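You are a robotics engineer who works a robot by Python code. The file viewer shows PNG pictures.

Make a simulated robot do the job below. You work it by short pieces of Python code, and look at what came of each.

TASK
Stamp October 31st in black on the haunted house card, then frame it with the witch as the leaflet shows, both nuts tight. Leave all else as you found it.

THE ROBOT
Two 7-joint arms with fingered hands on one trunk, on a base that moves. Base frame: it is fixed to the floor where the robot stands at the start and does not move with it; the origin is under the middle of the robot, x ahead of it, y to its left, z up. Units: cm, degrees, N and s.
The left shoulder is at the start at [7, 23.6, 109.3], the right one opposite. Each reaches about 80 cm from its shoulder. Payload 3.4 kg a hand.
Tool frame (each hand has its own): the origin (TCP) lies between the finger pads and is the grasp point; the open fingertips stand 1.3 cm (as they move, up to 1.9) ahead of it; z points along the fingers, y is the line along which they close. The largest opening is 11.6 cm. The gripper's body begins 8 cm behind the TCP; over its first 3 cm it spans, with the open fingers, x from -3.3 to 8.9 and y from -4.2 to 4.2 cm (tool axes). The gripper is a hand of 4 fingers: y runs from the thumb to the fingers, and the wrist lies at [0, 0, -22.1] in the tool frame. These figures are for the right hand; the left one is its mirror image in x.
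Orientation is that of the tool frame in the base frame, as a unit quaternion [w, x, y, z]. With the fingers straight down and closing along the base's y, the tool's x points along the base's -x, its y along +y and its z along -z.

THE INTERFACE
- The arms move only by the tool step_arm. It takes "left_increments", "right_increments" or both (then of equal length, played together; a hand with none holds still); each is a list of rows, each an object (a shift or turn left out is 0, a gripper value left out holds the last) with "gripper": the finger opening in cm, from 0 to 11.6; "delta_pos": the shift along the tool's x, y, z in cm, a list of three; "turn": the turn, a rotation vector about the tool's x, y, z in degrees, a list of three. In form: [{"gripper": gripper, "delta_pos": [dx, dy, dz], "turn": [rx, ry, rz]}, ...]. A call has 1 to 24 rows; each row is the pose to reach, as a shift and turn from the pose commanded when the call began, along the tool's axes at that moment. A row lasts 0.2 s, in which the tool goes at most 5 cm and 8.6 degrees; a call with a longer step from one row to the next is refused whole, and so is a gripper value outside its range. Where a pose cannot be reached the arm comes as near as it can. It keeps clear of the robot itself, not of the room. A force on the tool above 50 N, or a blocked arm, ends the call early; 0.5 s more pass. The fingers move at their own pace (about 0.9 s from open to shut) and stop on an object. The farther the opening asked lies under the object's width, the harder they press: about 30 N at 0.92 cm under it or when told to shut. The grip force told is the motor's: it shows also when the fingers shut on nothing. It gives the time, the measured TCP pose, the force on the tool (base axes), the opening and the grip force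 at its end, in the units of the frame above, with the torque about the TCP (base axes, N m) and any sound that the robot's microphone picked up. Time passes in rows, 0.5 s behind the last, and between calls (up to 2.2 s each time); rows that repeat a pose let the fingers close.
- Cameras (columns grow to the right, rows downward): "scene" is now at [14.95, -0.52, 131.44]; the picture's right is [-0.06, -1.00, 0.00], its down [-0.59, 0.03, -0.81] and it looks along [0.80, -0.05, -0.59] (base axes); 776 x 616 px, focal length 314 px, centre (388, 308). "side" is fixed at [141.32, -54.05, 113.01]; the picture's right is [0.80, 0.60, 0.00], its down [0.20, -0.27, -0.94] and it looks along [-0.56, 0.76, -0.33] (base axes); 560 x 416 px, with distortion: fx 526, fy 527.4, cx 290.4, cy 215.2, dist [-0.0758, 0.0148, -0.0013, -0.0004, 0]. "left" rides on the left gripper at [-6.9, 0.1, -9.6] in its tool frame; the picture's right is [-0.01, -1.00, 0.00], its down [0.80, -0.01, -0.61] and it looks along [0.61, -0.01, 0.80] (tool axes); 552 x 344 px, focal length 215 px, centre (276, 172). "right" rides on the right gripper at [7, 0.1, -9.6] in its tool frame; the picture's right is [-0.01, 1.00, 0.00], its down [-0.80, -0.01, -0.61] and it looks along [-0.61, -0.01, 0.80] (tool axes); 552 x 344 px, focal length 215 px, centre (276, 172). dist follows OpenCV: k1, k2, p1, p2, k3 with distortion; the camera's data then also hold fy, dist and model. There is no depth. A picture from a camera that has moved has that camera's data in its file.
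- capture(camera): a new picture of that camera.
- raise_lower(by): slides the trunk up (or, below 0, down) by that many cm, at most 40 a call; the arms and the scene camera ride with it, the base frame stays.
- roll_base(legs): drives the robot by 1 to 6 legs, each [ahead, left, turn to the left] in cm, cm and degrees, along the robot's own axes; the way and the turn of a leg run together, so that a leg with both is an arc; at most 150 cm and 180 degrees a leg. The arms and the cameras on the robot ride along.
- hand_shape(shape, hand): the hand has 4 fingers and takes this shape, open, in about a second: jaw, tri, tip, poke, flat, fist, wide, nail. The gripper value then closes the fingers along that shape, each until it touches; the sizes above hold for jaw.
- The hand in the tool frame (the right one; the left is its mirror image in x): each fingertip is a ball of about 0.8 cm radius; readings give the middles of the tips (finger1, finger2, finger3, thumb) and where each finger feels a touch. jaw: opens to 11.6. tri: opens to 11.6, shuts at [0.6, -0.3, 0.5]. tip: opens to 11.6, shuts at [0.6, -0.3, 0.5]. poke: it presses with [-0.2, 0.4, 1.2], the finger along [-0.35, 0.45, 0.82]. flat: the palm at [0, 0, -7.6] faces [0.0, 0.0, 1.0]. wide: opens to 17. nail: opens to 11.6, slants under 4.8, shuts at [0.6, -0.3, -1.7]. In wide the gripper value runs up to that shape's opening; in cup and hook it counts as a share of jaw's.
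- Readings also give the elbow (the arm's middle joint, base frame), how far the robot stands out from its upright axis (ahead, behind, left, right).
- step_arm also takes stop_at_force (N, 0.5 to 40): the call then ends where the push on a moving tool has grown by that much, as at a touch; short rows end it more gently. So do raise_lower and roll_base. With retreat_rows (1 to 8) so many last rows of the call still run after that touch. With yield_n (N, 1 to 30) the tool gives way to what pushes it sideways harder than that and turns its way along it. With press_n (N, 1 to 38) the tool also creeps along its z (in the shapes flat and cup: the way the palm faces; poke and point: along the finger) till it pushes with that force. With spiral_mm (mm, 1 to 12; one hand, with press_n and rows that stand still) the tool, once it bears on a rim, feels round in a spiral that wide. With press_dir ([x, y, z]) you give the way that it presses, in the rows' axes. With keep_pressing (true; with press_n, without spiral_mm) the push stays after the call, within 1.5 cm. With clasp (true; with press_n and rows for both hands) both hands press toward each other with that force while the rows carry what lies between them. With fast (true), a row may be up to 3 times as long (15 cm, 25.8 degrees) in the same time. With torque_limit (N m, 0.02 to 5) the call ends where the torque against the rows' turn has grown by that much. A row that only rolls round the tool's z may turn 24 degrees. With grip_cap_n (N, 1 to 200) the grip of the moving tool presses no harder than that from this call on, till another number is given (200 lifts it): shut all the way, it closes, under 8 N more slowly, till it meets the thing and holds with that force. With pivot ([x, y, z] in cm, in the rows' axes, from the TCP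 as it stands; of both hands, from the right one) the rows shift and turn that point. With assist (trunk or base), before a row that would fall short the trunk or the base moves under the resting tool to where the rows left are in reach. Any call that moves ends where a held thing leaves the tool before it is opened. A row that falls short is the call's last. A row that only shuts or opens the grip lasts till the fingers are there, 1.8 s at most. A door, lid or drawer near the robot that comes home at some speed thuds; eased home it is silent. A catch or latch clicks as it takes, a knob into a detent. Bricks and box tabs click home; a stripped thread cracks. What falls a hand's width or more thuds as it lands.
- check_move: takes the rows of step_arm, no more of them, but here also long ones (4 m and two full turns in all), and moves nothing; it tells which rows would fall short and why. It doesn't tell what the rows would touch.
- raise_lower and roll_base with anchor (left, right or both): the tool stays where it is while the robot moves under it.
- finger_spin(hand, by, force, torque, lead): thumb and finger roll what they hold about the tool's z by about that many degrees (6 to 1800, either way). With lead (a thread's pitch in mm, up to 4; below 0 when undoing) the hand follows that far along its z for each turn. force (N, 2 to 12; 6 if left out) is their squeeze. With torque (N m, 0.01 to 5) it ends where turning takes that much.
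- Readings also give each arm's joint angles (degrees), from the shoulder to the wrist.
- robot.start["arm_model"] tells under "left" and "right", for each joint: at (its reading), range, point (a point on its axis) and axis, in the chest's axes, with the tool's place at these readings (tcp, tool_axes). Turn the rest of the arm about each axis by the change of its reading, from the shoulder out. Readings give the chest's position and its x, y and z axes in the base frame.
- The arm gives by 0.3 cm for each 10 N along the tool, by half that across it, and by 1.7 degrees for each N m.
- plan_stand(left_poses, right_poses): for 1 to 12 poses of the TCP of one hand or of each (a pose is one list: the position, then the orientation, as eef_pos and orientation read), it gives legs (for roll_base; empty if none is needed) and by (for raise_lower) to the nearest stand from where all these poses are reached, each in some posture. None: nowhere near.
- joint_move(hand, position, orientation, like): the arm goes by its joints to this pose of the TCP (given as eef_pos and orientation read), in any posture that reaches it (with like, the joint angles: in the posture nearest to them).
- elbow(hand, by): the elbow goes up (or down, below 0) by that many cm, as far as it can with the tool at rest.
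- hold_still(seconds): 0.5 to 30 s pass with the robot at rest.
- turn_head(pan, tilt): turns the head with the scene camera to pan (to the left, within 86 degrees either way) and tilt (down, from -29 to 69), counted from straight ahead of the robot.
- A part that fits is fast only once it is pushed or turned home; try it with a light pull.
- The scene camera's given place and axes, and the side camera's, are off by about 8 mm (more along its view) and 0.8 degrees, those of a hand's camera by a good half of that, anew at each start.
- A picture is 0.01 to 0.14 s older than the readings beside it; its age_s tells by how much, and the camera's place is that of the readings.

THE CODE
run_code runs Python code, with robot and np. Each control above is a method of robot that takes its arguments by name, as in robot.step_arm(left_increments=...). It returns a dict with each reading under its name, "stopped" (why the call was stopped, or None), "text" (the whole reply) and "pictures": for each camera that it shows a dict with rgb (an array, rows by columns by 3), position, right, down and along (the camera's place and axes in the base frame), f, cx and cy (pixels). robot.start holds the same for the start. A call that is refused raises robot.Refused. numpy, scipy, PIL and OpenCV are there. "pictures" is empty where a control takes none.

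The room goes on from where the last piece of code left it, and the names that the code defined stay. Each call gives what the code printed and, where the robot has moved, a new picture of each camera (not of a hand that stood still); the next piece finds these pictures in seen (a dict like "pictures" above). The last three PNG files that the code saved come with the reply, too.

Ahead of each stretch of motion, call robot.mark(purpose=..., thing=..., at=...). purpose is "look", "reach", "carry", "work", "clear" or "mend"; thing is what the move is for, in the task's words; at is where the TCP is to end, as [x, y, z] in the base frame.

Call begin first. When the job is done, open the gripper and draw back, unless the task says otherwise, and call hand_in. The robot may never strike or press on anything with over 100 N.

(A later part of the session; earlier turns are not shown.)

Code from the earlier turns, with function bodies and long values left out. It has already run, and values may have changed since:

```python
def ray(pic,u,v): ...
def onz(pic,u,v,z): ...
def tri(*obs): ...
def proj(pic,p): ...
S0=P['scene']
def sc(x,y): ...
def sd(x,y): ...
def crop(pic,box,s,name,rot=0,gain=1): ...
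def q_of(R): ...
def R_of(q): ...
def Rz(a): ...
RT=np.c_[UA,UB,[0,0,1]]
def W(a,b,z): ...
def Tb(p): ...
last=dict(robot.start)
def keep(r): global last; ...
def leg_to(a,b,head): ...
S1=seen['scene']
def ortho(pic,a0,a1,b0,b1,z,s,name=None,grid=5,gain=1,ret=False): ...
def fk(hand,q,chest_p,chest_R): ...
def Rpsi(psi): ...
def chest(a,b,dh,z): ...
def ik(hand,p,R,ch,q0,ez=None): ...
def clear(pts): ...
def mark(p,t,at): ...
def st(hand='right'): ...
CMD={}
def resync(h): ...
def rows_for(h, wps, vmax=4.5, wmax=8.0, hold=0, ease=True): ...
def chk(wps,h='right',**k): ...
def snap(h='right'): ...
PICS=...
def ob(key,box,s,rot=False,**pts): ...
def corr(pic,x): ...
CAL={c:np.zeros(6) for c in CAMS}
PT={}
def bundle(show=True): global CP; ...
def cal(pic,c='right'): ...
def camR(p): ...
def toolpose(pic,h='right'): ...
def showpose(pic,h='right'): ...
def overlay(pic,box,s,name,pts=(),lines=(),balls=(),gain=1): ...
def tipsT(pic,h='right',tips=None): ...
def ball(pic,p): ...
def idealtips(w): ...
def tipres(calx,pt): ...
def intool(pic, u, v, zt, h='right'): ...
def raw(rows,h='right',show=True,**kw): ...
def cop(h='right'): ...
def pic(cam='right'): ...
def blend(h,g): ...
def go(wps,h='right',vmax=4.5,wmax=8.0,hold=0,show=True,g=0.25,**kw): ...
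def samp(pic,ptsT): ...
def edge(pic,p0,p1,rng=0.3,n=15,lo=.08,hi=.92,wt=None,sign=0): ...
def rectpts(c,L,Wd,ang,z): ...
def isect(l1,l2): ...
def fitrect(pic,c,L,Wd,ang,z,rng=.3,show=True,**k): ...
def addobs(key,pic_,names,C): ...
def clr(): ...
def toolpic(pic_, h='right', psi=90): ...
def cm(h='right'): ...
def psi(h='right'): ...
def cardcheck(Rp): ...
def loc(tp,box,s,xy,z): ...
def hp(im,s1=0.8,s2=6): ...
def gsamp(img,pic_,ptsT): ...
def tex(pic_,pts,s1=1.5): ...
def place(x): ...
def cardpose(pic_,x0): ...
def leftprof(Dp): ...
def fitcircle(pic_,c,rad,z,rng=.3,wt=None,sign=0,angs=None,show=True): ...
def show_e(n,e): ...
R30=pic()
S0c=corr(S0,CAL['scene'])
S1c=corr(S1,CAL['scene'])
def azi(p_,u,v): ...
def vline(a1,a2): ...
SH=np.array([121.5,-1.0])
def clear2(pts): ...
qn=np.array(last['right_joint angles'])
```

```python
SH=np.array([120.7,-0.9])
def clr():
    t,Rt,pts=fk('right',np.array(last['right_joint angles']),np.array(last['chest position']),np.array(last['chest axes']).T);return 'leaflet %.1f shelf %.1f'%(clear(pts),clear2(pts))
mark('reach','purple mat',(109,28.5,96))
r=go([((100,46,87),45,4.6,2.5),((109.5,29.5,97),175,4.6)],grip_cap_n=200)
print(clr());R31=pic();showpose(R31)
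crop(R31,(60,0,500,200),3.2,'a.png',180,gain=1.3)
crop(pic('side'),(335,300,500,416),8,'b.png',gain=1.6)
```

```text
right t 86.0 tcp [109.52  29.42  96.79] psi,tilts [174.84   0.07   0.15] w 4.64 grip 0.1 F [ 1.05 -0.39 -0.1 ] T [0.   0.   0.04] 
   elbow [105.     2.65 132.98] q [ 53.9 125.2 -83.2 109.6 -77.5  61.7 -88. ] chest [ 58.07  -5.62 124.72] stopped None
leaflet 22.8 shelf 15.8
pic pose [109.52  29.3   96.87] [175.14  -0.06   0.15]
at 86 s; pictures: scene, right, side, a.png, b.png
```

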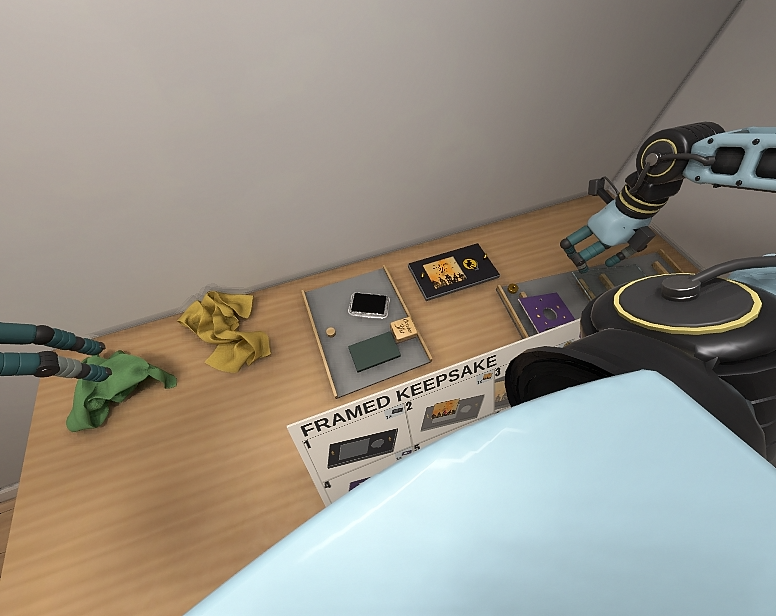

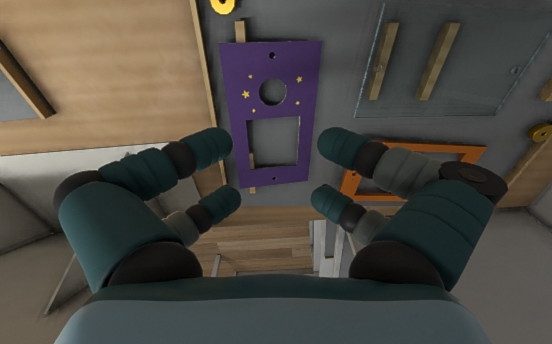

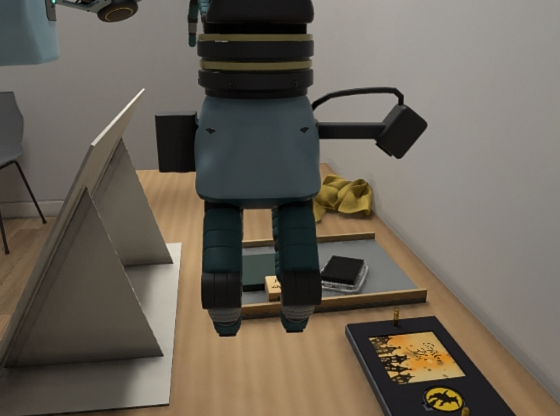

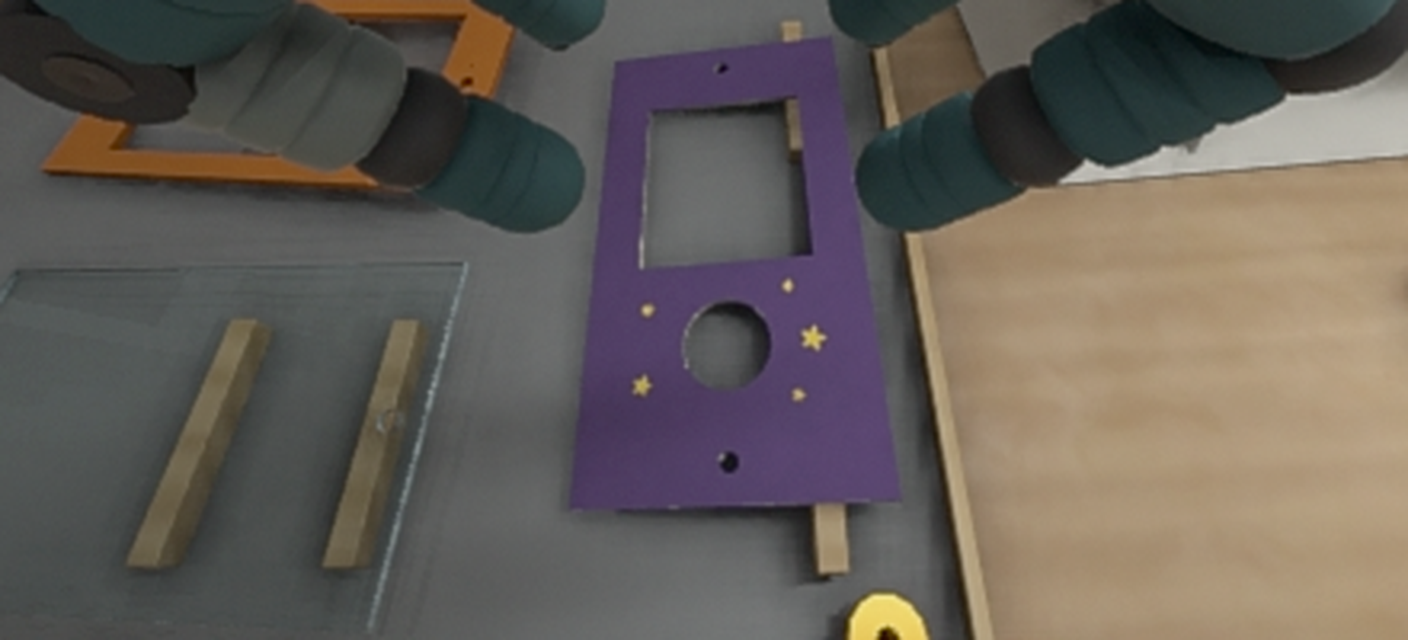

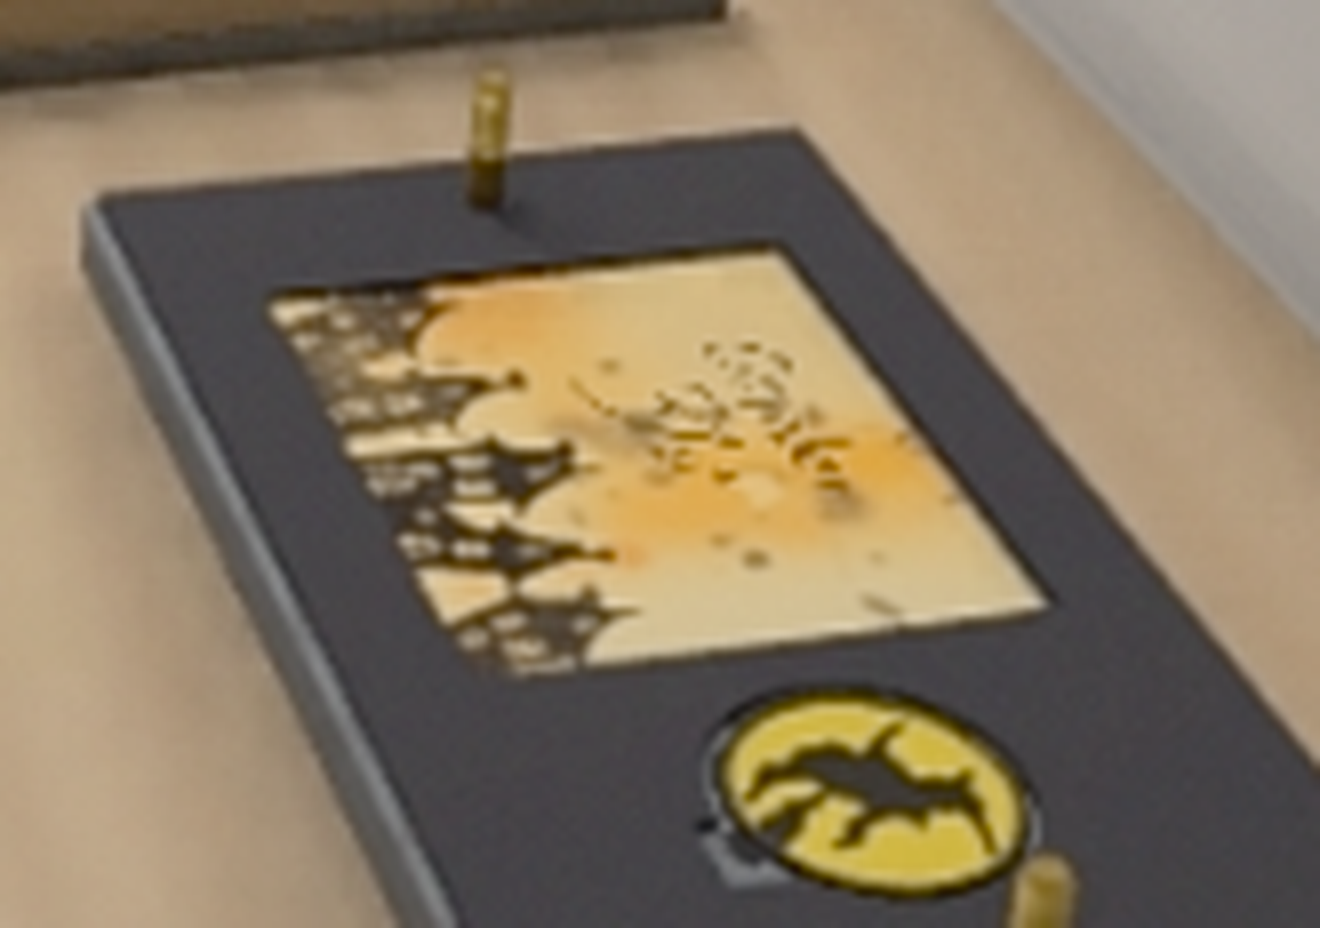

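```python
V31=snap();PICS['R31']=(R31,'right');PICS['S31']=(V31['scene'],'scene')
crop(R31,(200,0,350,205),5.5,'a.png',gain=1.3)
crop(R31,(330,0,552,215),5.5,'b.png',gain=1.5)
crop(V31['scene'],(490,240,690,345),7,'c.png',gain=1.3)
```

```text
at 86 s; pictures: a.png, b.png, c.png
```

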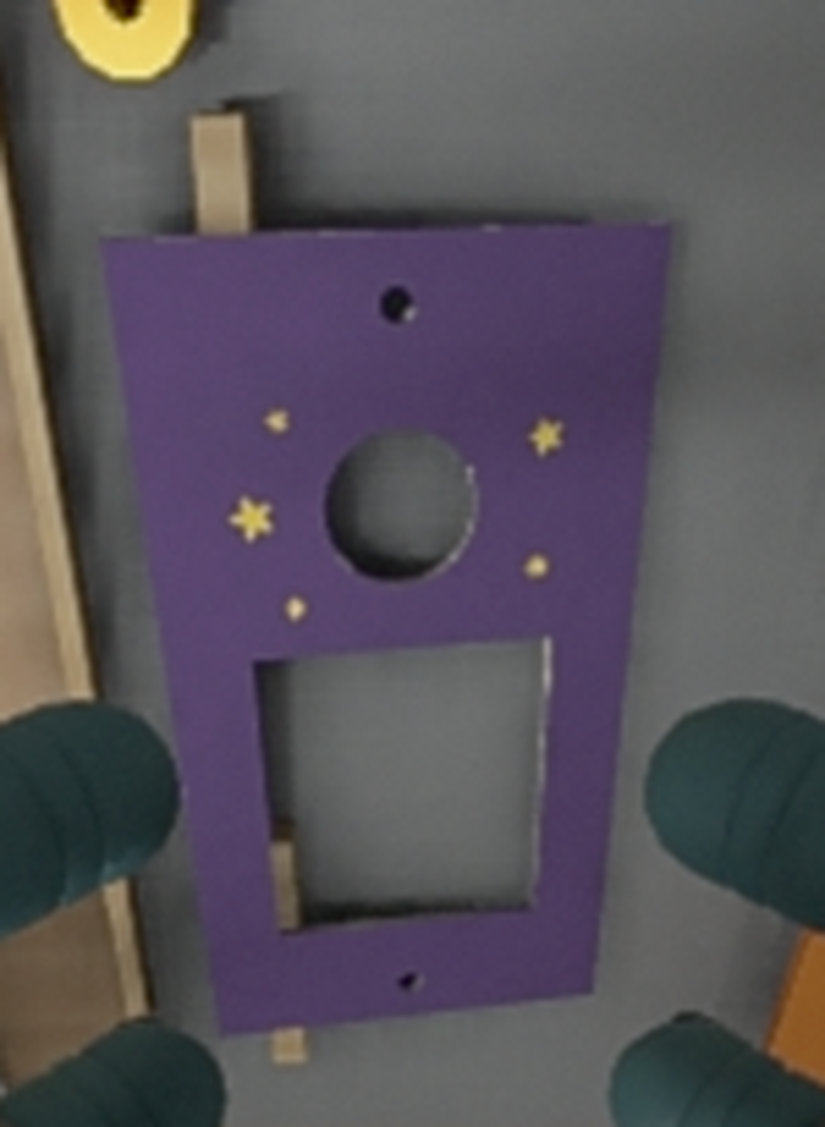

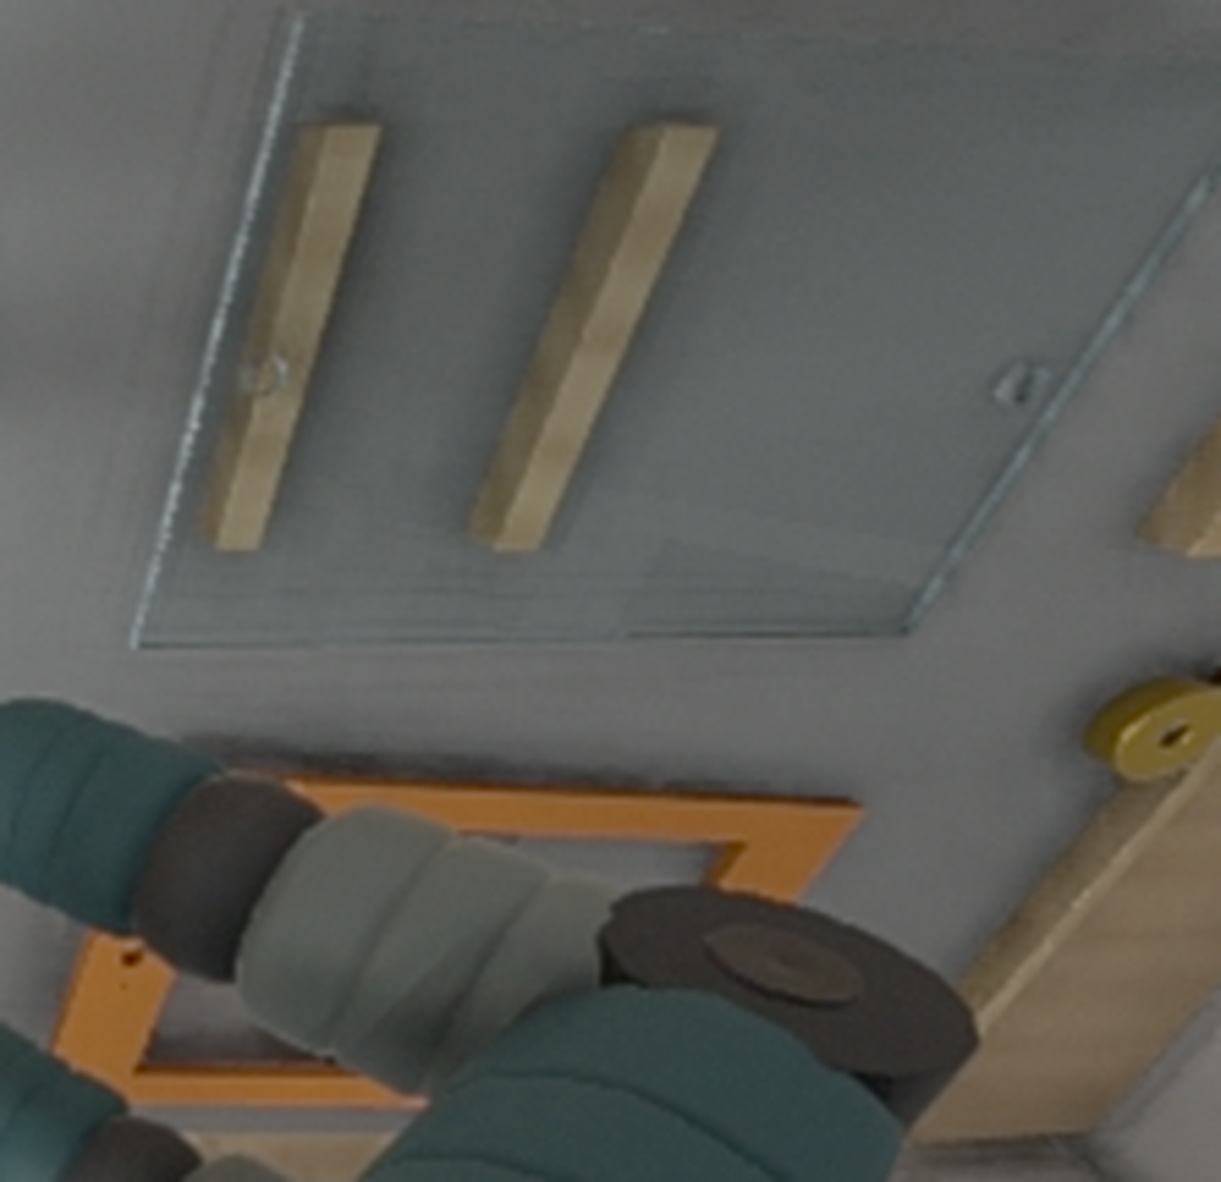

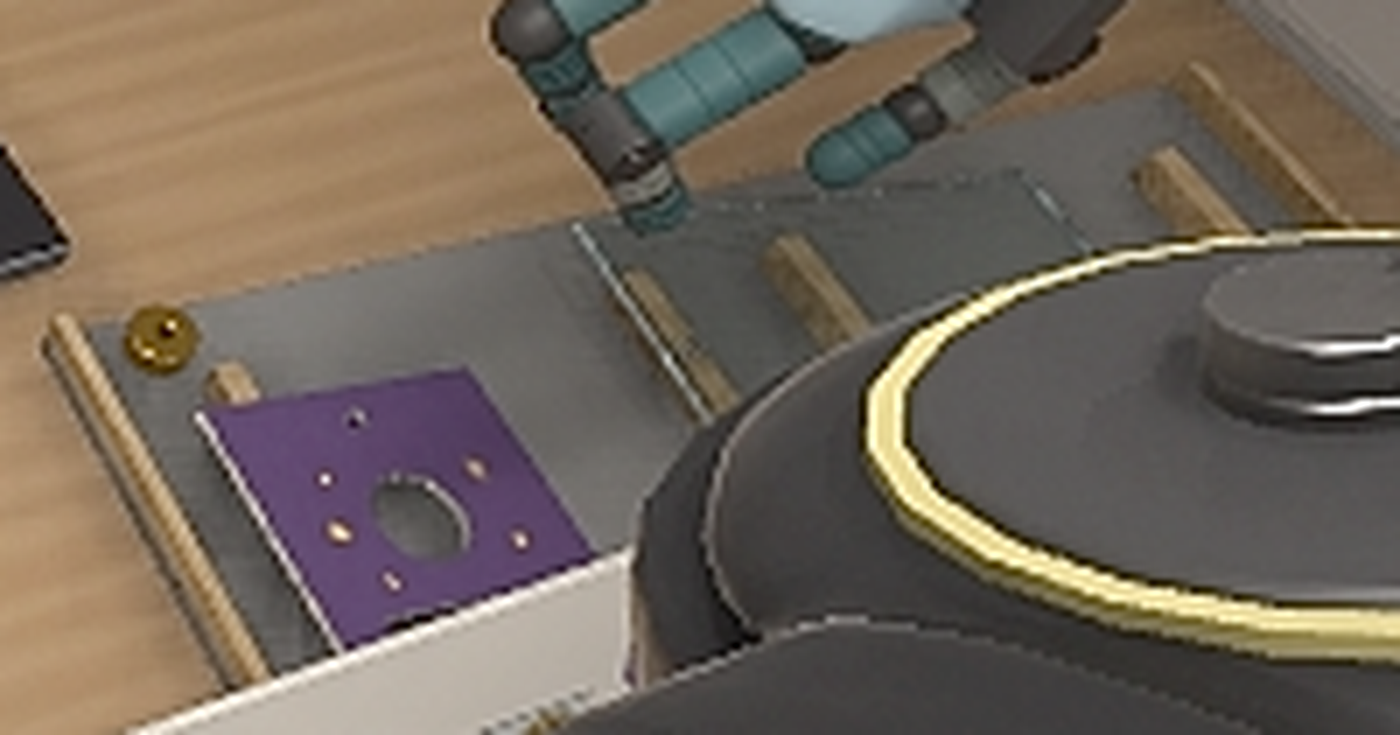

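```python
ob('R31',(200,0),5.5,mFL=(103,238),mFR=(671,224),mNR=(594,993),mNL=(221,1036),mhF=(398,305),mhN=(409,981),ms1=(277,421),ms2=(252,519),ms3=(296,608),ms4=(547,437),ms5=(537,566),mw=(401,504),b1F=(217,114),b2N=(290,1062))
ob('R31',(330,0),5.5,gFL=(302,14),gNL=(136,646),gNR=(914,630),ghL=(266,377),ghR=(1022,384),oFR=(865,806),oNL=(45,1068),ohL=(132,958),b3F=(354,124),b3N=(238,549),b4F=(692,127),b4N=(517,549),nut2=(1178,735))
ob('S31',(490,240),7,mFL=(203,411),mFR=(464,368),mhF=(356,417),ms1=(325,479),ms2=(339,531),ms3=(392,582),ms4=(475,467),ms5=(520,540),mw=(420,517),b1F=(229,365),gFL=(578,225),gFR=(1016,171),b3F=(640,272),b4F=(789,236),nut1=(168,327),b5F=(1163,148))
ob('S1',(500,360),5,mFR=(244,171),mNR=(428,566),mNL=(175,537),mhF=(151,178),mhN=(290,518),ms1=(114,205),ms2=(115,237),ms3=(145,275),ms4=(231,230),ms5=(251,279),mw=(179,245),b2N=(227,586),gFL=(333,98),gFR=(701,148),gNR=(834,340),gNL=(421,280),ghL=(394,186),ghR=(739,238),
   oFL=(487,361),oFR=(951,433),oNR=(1133,700),oNL=(603,615),ohL=(572,484),ohR=(1003,553),nut2=(1045,374),b3F=(376,139),b3N=(441,265),b4F=(498,144),b4N=(575,273),b5F=(806,155),b5N=(911,287))
ob('R1',(0,0,552,230),2.6,True,mNR=(1120,436),mNL=(975,418),mhN=(1045,409),oFL=(1175,322),oNL=(1226,482),ohL=(1217,400),nut1=(933,158),gFR=(1308,195),gNR=(1377,314),ms2=(969,240),b5F=(1375,207))
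# tie the second scene picture to the first through the fixed tray and frame
ob('S31',(295,235),5.5,r1F=(45,301),r2F=(492,165),r1N=(229,888),r2N=(755,684),fFL=(626,157),fNL=(727,347))
PT0=dict(PT);bundle()
```

```text
right [-0.01  0.45 -0.59  0.22  0.19  0.03] +- [0.04 0.05 0.08 0.13 0.12 0.11]
scene [ 0.04 -0.34  0.48 -0.34  0.43 -0.14] +- [0.16 0.24 0.16 0.19 0.15 0.13]
side [-0.01 -0.26  0.33 -0.23 -0.66 -0.47] +- [0.21 0.22 0.22 0.18 0.18 0.21]
D rms 0.20 []
R1 rms 0.37 [('gFR', array([ 0.1, -1.2]))]
R11 rms 0.23 []
R2 rms 0.25 []
R20 rms 0.06 []
R3 rms 0.24 []
R31 rms 0.24 []
R4 rms 0.22 []
R5 rms 0.21 []
R6 rms 0.27 []
R7 rms 0.03 []
R8 rms 0.03 []
R9 rms 0.12 []
S1 rms 0.23 []
S2 rms 0.23 []
S31 rms 0.28 []
b1F [106.42  35.57  79.94]; b2N [103.83  11.66  79.99]; b3F [122.39  33.84  79.98]; b3N [121.47  25.98  80.18]; b4F [128.77  33.18  79.93]; b4N [127.91  25.29  80.02]; b5F [144.9   31.61  79.91]; cFL [62.75 38.02 79.87]; cFR [71.48 38.2  79.86]; cNL [62.79 30.13 79.82]; cNR [71.6  30.35 79.76]; fFL [84.06 53.88 79.37]; fFR [104.59  53.86  79.39]; fNL [84.02 42.48 79.24]; gFL [120.52  35.66  81.3 ]; gFR [141.45  33.71  78.13]; gNL [119.02  24.41  81.41]; gNR [139.12  21.78  78.88]; ghL [120.95  29.88  81.29]; ghR [138.58  27.51  78.93]; kFL [87.32 52.14 79.26]; kFR [96.12 52.06 79.37]; kNL [87.34 44.2  79.26]; kNR [96.12 44.13 79.37]; knob [59.79 41.59 79.75]; mFL [103.95  33.89  80.71]; mFR [115.09  32.87  78.97]; mNL [102.14  13.52  80.66]; mNR [113.36  12.56  78.83]; mhF [109.43  32.08  79.88]; mhN [107.87  14.34  79.84]; ms1 [106.64  30.22  80.27]; ms2 [105.79  28.27  80.41]; ms3 [106.4   26.12  80.29]; ms4 [112.43  29.1   79.39]; ms5 [112.1   26.22  79.37]; mw [109.1   28.07  79.79]; nut1 [104.76  37.21  80.6 ]; nut2 [146.14  18.73  80.07]; oFL [120.16  20.55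  80.69]; oFR [140.25  16.68  79.15]; oNL [118.64   9.59  79.89]; ohL [120.31  14.66  80.74]; pFL [68.14 49.36 80.23]; pFR [75.   45.91 79.94]; pNL [65.87 45.11 80.17]; pNR [72.74 41.57 79.77]; r1F [56.39 55.   79.72]; r1N [56.86 27.03 79.61]; r2F [77.76 55.43 79.68]; r2N [78.34 27.45 79.68]; sFL [72.81 38.3  80.95]; sFR [77.7  38.24 80.97]; sNL [72.69 33.81 80.96]; sNR [77.62 33.73 80.94]; witch [60.18 51.21 78.7 ];
at 86 s; pictures: none, as the robot has not moved
```

```python
Q=np.array([PT[n] for n in ('mFL','mFR','mNL','mNR','mhF','mhN','ms1','ms2','ms3','ms4','ms5','mw')])
cen=Q.mean(0);nrm=np.linalg.svd(Q-cen)[2][2];nrm*=np.sign(nrm[2]);print('normal',nrm,np.degrees(np.arccos(nrm[2])),(Q-cen)@nrm)
ex=PT['mhF']-PT['mhN']+(PT['mFL']+PT['mFR']-PT['mNL']-PT['mNR'])/2;ex-=nrm*(ex@nrm);ex/=np.linalg.norm(ex);ey=np.cross(nrm,ex)
Mc=np.mean([PT[n] for n in('mFL','mFR','mNL','mNR')],0);MR=np.c_[ex,ey,nrm]   # plate axes: x along the length toward the round window
def onplane(pic_,u,v,c,n):
    o,d=ray(pic_,u,v);o=Tb(o);d=d@RT;return o+d*((c-o)@n)/(d@n)
MATF={}
for n,(x,y) in dict(FL=(103,238),FR=(671,224),NR=(594,993),NL=(221,1036),hF=(398,305),hN=(409,981),s1=(277,421),s2=(252,519),s3=(296,608),s4=(547,437),s5=(537,566),w=(401,504),wFL=(253,661),wFR=(552,636),wNL=(281,933),wNR=(539,909),bat1=(190,115),bat2=(245,114)).items():
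    MATF[n]=(onplane(CP['R31'],200+x/5.5,y/5.5,Mc,nrm)-Mc)@MR
print({k:v[:2].round(2).tolist() for k,v in MATF.items()});print(Mc,MR)
print('batten',(PT['b1F']-Mc)@MR)
```

```text
normal [ 0.16 -0.02  0.99] 9.030127602615355 [-0.06 -0.02 -0.02 -0.06  0.01  0.05 -0.    0.03  0.05  0.05  0.03 -0.06]
{'FL': [10.24, 5.67], 'FR': [10.16, -5.68], 'NR': [-10.25, -5.76], 'NL': [-10.27, 5.69], 'hF': [8.89, -0.02], 'hN': [-8.95, 0.01], 's1': [6.79, 2.62], 's2': [4.77, 3.34], 's3': [2.67, 2.52], 's4': [6.17, -3.31], 's5': [3.27, -3.24], 'w': [4.9, -0.01], 'wFL': [1.44, 3.64], 'wFR': [1.49, -3.71], 'wNL': [-6.71, 3.62], 'wNR': [-6.81, -3.83], 'bat1': [12.14, 3.78], 'bat2': [12.14, 2.77]}
[108.64  23.21  79.79] [[ 0.09 -0.98  0.16]
 [ 1.    0.09 -0.02]
 [ 0.    0.16  0.99]]
batten [12.12  3.27 -0.43]
at 86 s; pictures: none, as the robot has not moved
```

```python
def plate_tool(MRx): return RT@np.c_[-MRx[:,1],-MRx[:,0],-MRx[:,2]]
mark('reach','purple mat',Mc+MR@np.array([5.83,0,0.85]))
r=keep(robot.hand_shape(shape='jaw',hand='right'));CMD['right'][2]=11.6
Rg=plate_tool(MR)
r=go([(Mc+MR@np.array([5.83,0,7]),Rg,10.0),(Mc+MR@np.array([5.83,0,4.0]),Rg,10.0,1.5)])
print(clr());R32=pic();showpose(R32)
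def model_pts(c,R_,pts2): return np.array([c+R_@np.array([p[0],p[1],0]) for p in pts2])
MATL=[[(10.22,5.7),(10.22,-5.7),(-10.22,-5.7),(-10.22,5.7),(10.22,5.7)],[(1.46,3.68),(1.46,-3.68),(-6.76,-3.68),(-6.76,3.68),(1.46,3.68)]]
overlay(cal(R32),(60,20,552,260),2.9,'a.png',lines=[model_pts(Mc,MR,L) for L in MATL],pts=model_pts(Mc,MR,[(8.92,0),(-8.92,0)]),gain=1.4)
```

```text
right t 90.3 tcp [109.72  29.07  83.67] psi,tilts [84.8  -0.08  9.08] w 9.97 grip 0.1 F [-0.01 -0.28  0.1 ] T [-0.03  0.03 -0.01] 
   elbow [106.56   9.03 128.25] q [  48.6  107.8 -100.4   91.1  -59.7   42.2  -16.5] chest [ 58.23  -5.6  124.73] stopped None
leaflet 18.8 shelf 17.1
pic pose [109.79  28.92  83.77] [84.96 -0.3   9.13]
at 90 s; pictures: scene, right, side, a.png
```

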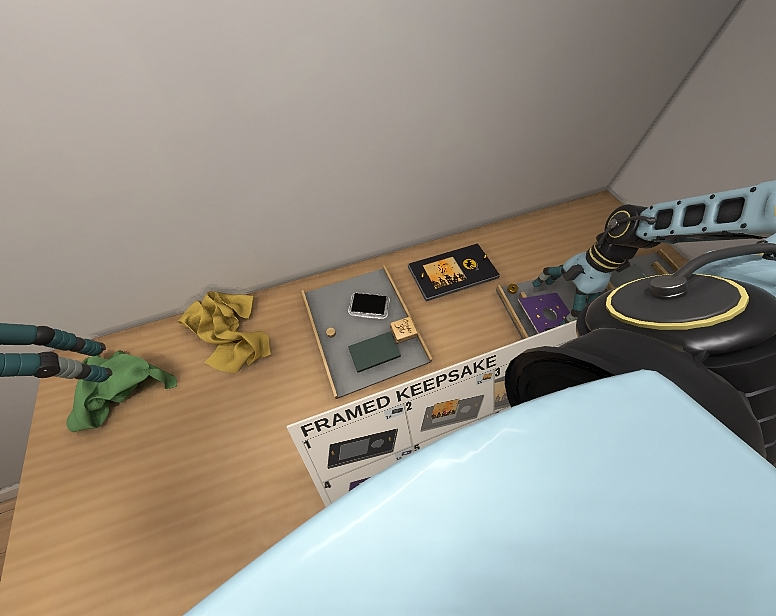

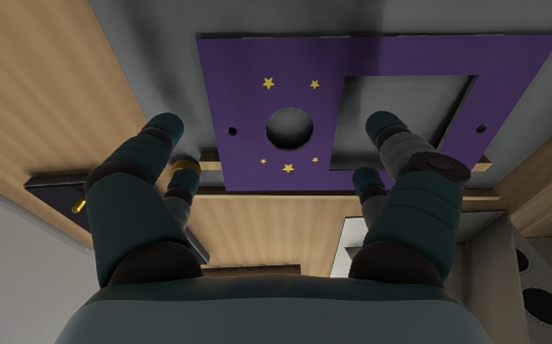

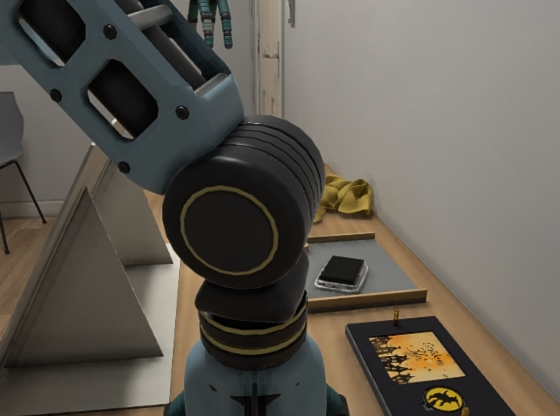

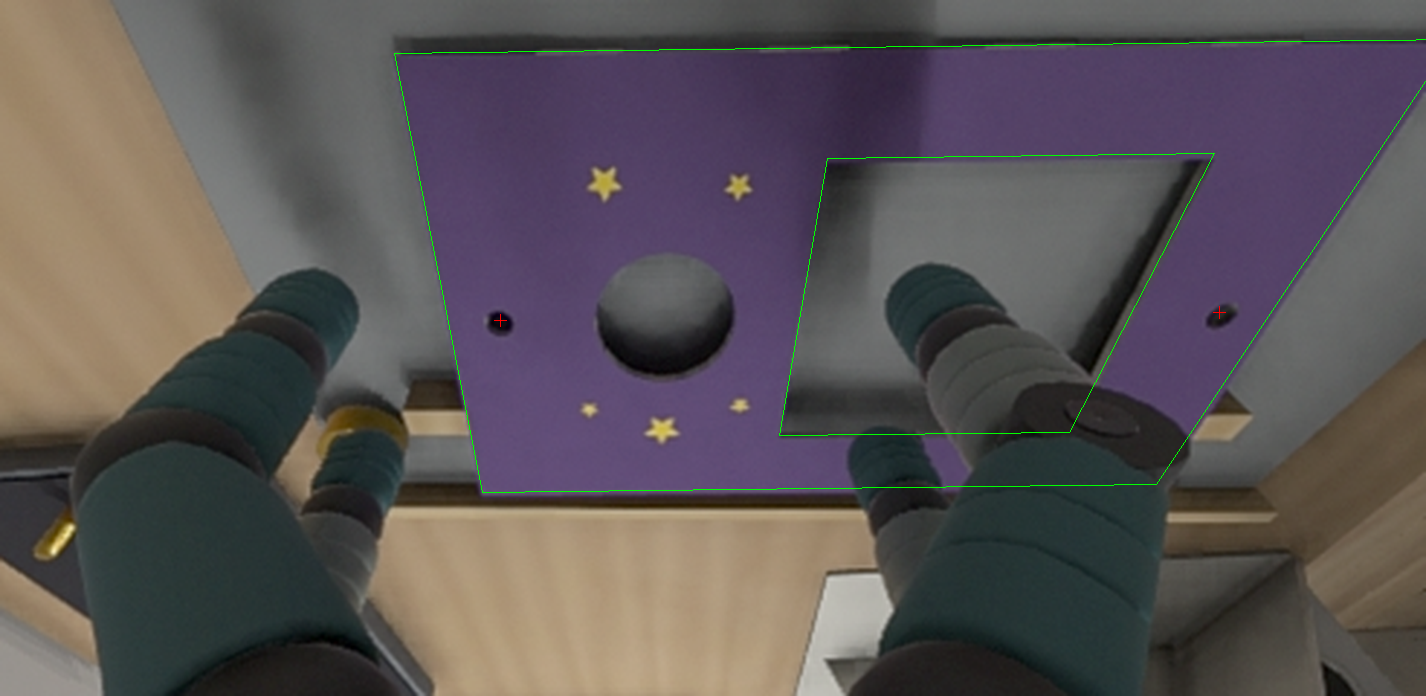

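```python
PICS['R32']=(R32,'right')
ob('R32',(60,20),2.9,mFR=(396,55),mFL=(482,492),mhF=(501,323),mhN=(1221,316),ms4=(604,184),ms5=(738,187),ms1=(589,409),ms2=(661,430),ms3=(740,405))
r=go([(Mc+MR@np.array([5.83,0,1.6]),Rg,9.7,0.5),(Mc+MR@np.array([5.83,0,0.65]),Rg,9.6,0.22)],stop_at_force=2.0)
print(last['right_fingertips'],(Tb(last['right_eef_pos'])-Mc)@MR)
R33=pic();crop(R33,(130,60,430,240),4.5,'a.png',gain=1.5)
```

```text
right t 92.8 tcp [109.3   29.05  80.51] psi,tilts [84.8  -0.08  9.08] w 9.67 grip 0.0 F [ 0.63 -0.23  0.2 ] T [-0.01  0.02 -0.01] 
   elbow [106.43  10.67 126.47] q [  47.8  102.5 -103.9   87.4  -57.    37.8  -18.1] chest [ 58.25  -5.57 124.73] stopped None
[[1.94, 5.58, 0.57], [-1.98, 5.64, 0.51], [-1.87, -5.57, 0.44], [1.89, -5.69, 0.39]] [ 5.88 -0.04  0.71]
at 93 s; pictures: scene, right, side, a.png
```

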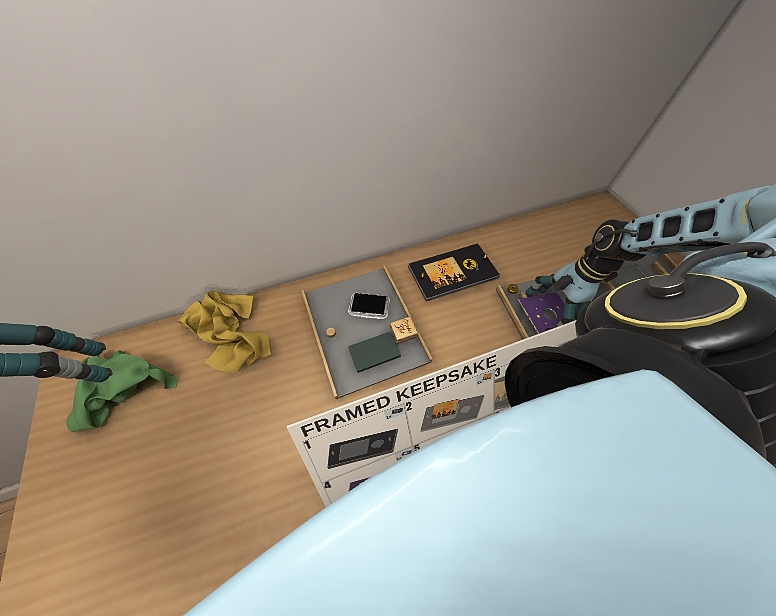

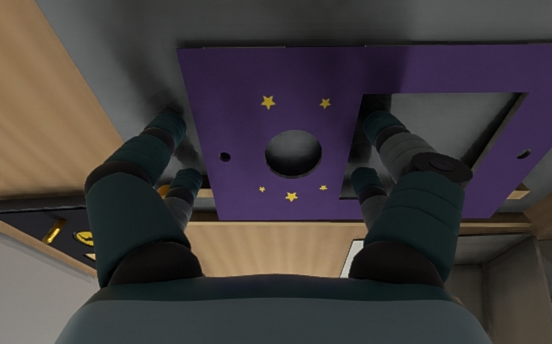

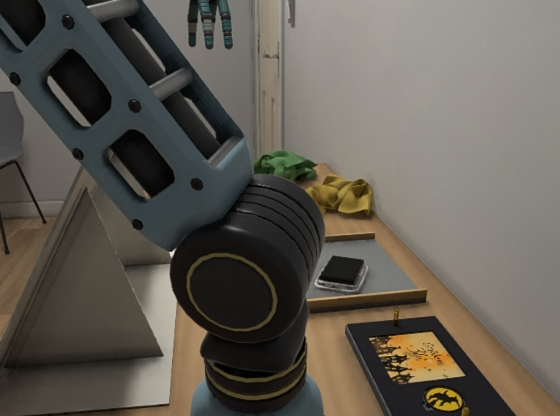

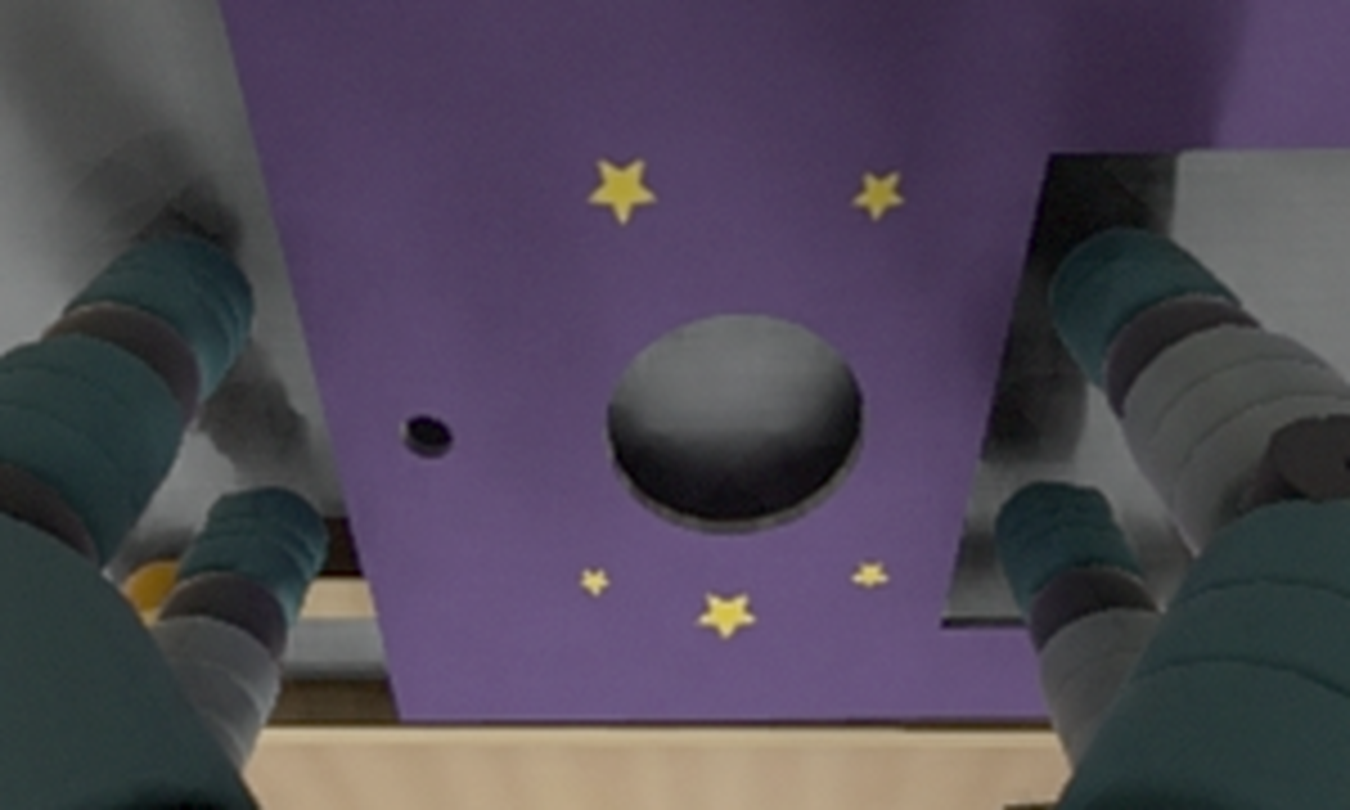

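```python
r=go([(Mc+MR@np.array([5.83,0,0.55]),Rg,7.6)],hold=2,grip_cap_n=8,g=0)
print(last['right_fingertips'])
R34=pic();crop(R34,(130,60,430,240),4.5,'a.png',gain=1.5)
```

```text
right t 94.1 tcp [109.24  29.03  80.39] psi,tilts [84.8  -0.08  9.08] w 8.12 grip 8.0 F [ 0.35 -0.22 -0.5 ] T [-0.   -0.03  0.  ] 
   elbow [106.41  10.7  126.36] q [  47.7  102.5 -103.9   87.4  -57.1   37.6  -18. ] chest [ 58.23  -5.59 124.73] stopped None
  extra {'right_mean force': [-0.03, -0.11, 0.35], 'right_touch': [[1.93, 4.42, 0.51], [-1.99, 4.47, 0.53], [-1.88, -4.29, 0.46], [1.86, -4.3, 0.42]]}
[[1.91, 4.96, 0.49], [-1.81, 4.89, 0.59], [-1.87, -4.89, 0.52], [1.97, -4.87, 0.51]]
at 94 s; pictures: scene, right, side, a.png
```

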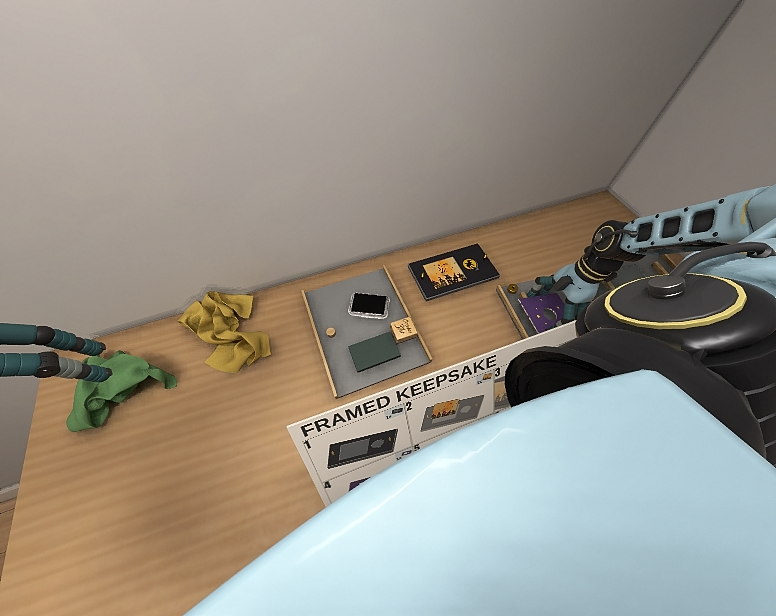

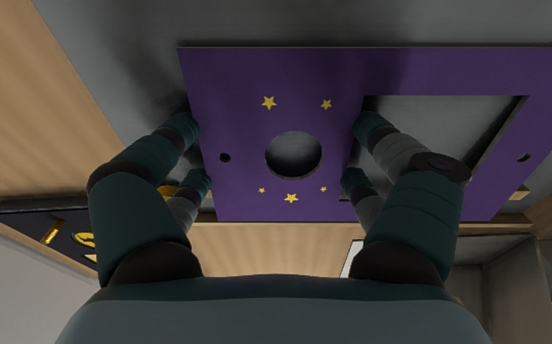

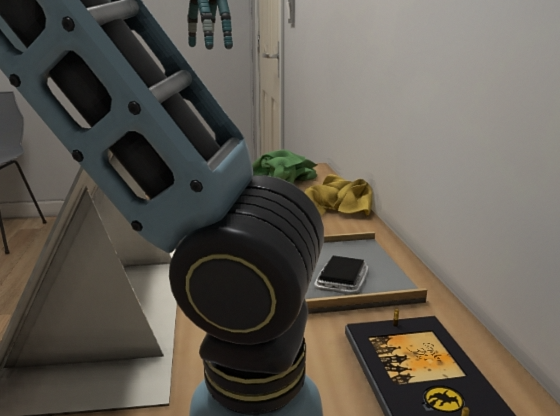

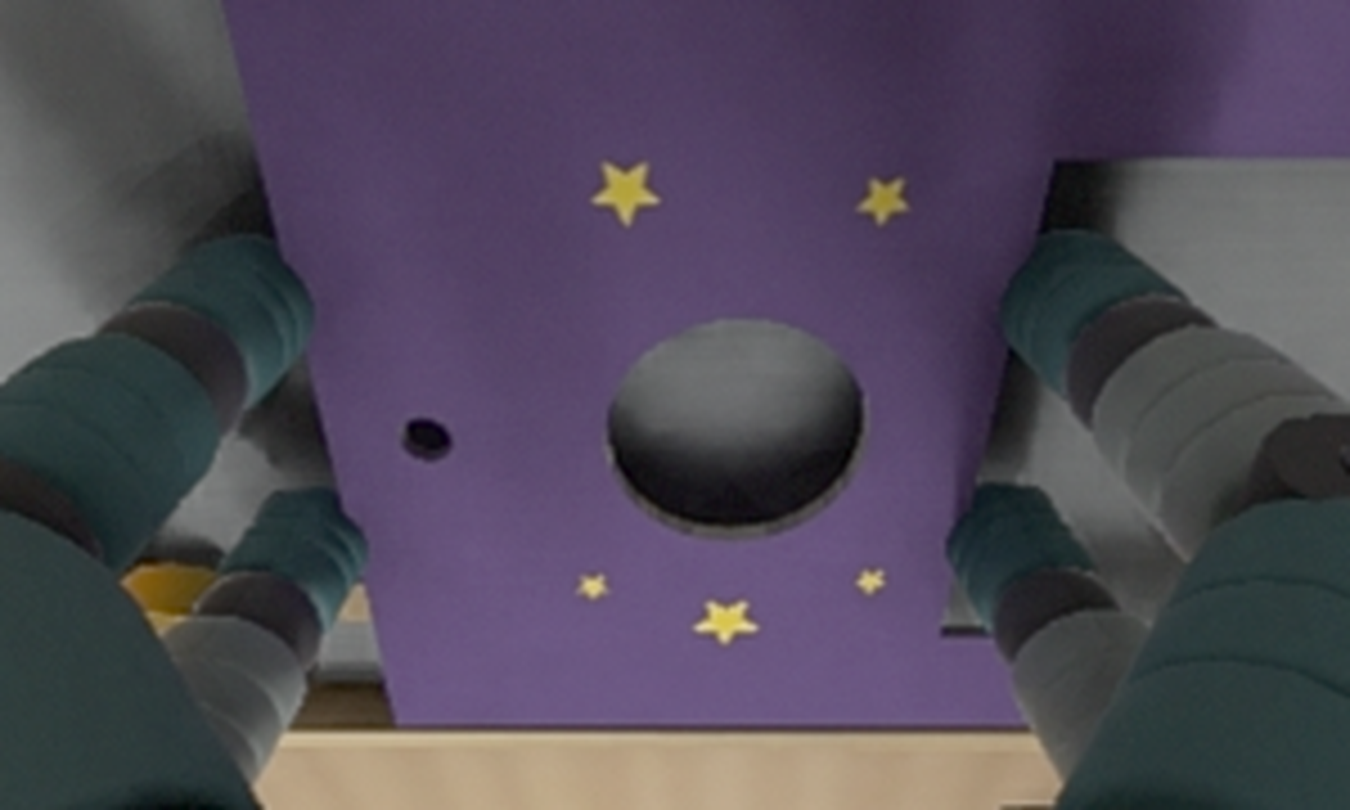

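```python
mark('carry','purple mat onto the two bolts',(100.2,48.2,83))
r=go([(Mc+MR@np.array([5.83,0,3.5]),Rg,None,1.0),((108.6,32,85.5),80,None,2.0),((100.2,48.2,85.5),0,None,2.5)],wmax=6)
print(clr(),last['right_fingertips']);R35=pic();showpose(R35)
crop(R35,(100,0,552,260),3.1,'a.png',gain=1.5)
```

```text
right t 98.5 tcp [100.43  48.09  85.44] psi,tilts [ 0.03 -0.3   0.12] w 8.13 grip 8.4 F [-0.09 -0.63 -0.1 ] T [ 0.02 -0.02  0.01] 
   elbow [102.95  20.08 120.51] q [ 52.3  77.9 -76.1  75.3 -92.   65.4 101.2] chest [ 58.04  -5.37 124.93] stopped None
  extra {'right_touch': [[1.97, 4.37, 0.5], [-1.88, 4.41, 0.53], [-1.96, -4.26, 0.5], [1.83, -4.32, 0.43]]}
leaflet 17.1 shelf 27.7 [[1.91, 4.96, 0.49], [-1.81, 4.89, 0.59], [-1.87, -4.89, 0.52], [1.97, -4.87, 0.51]]
pic pose [100.44  48.03  85.64] [ 0.38 -0.43  0.18]
at 98 s; pictures: scene, right, side, a.png
```

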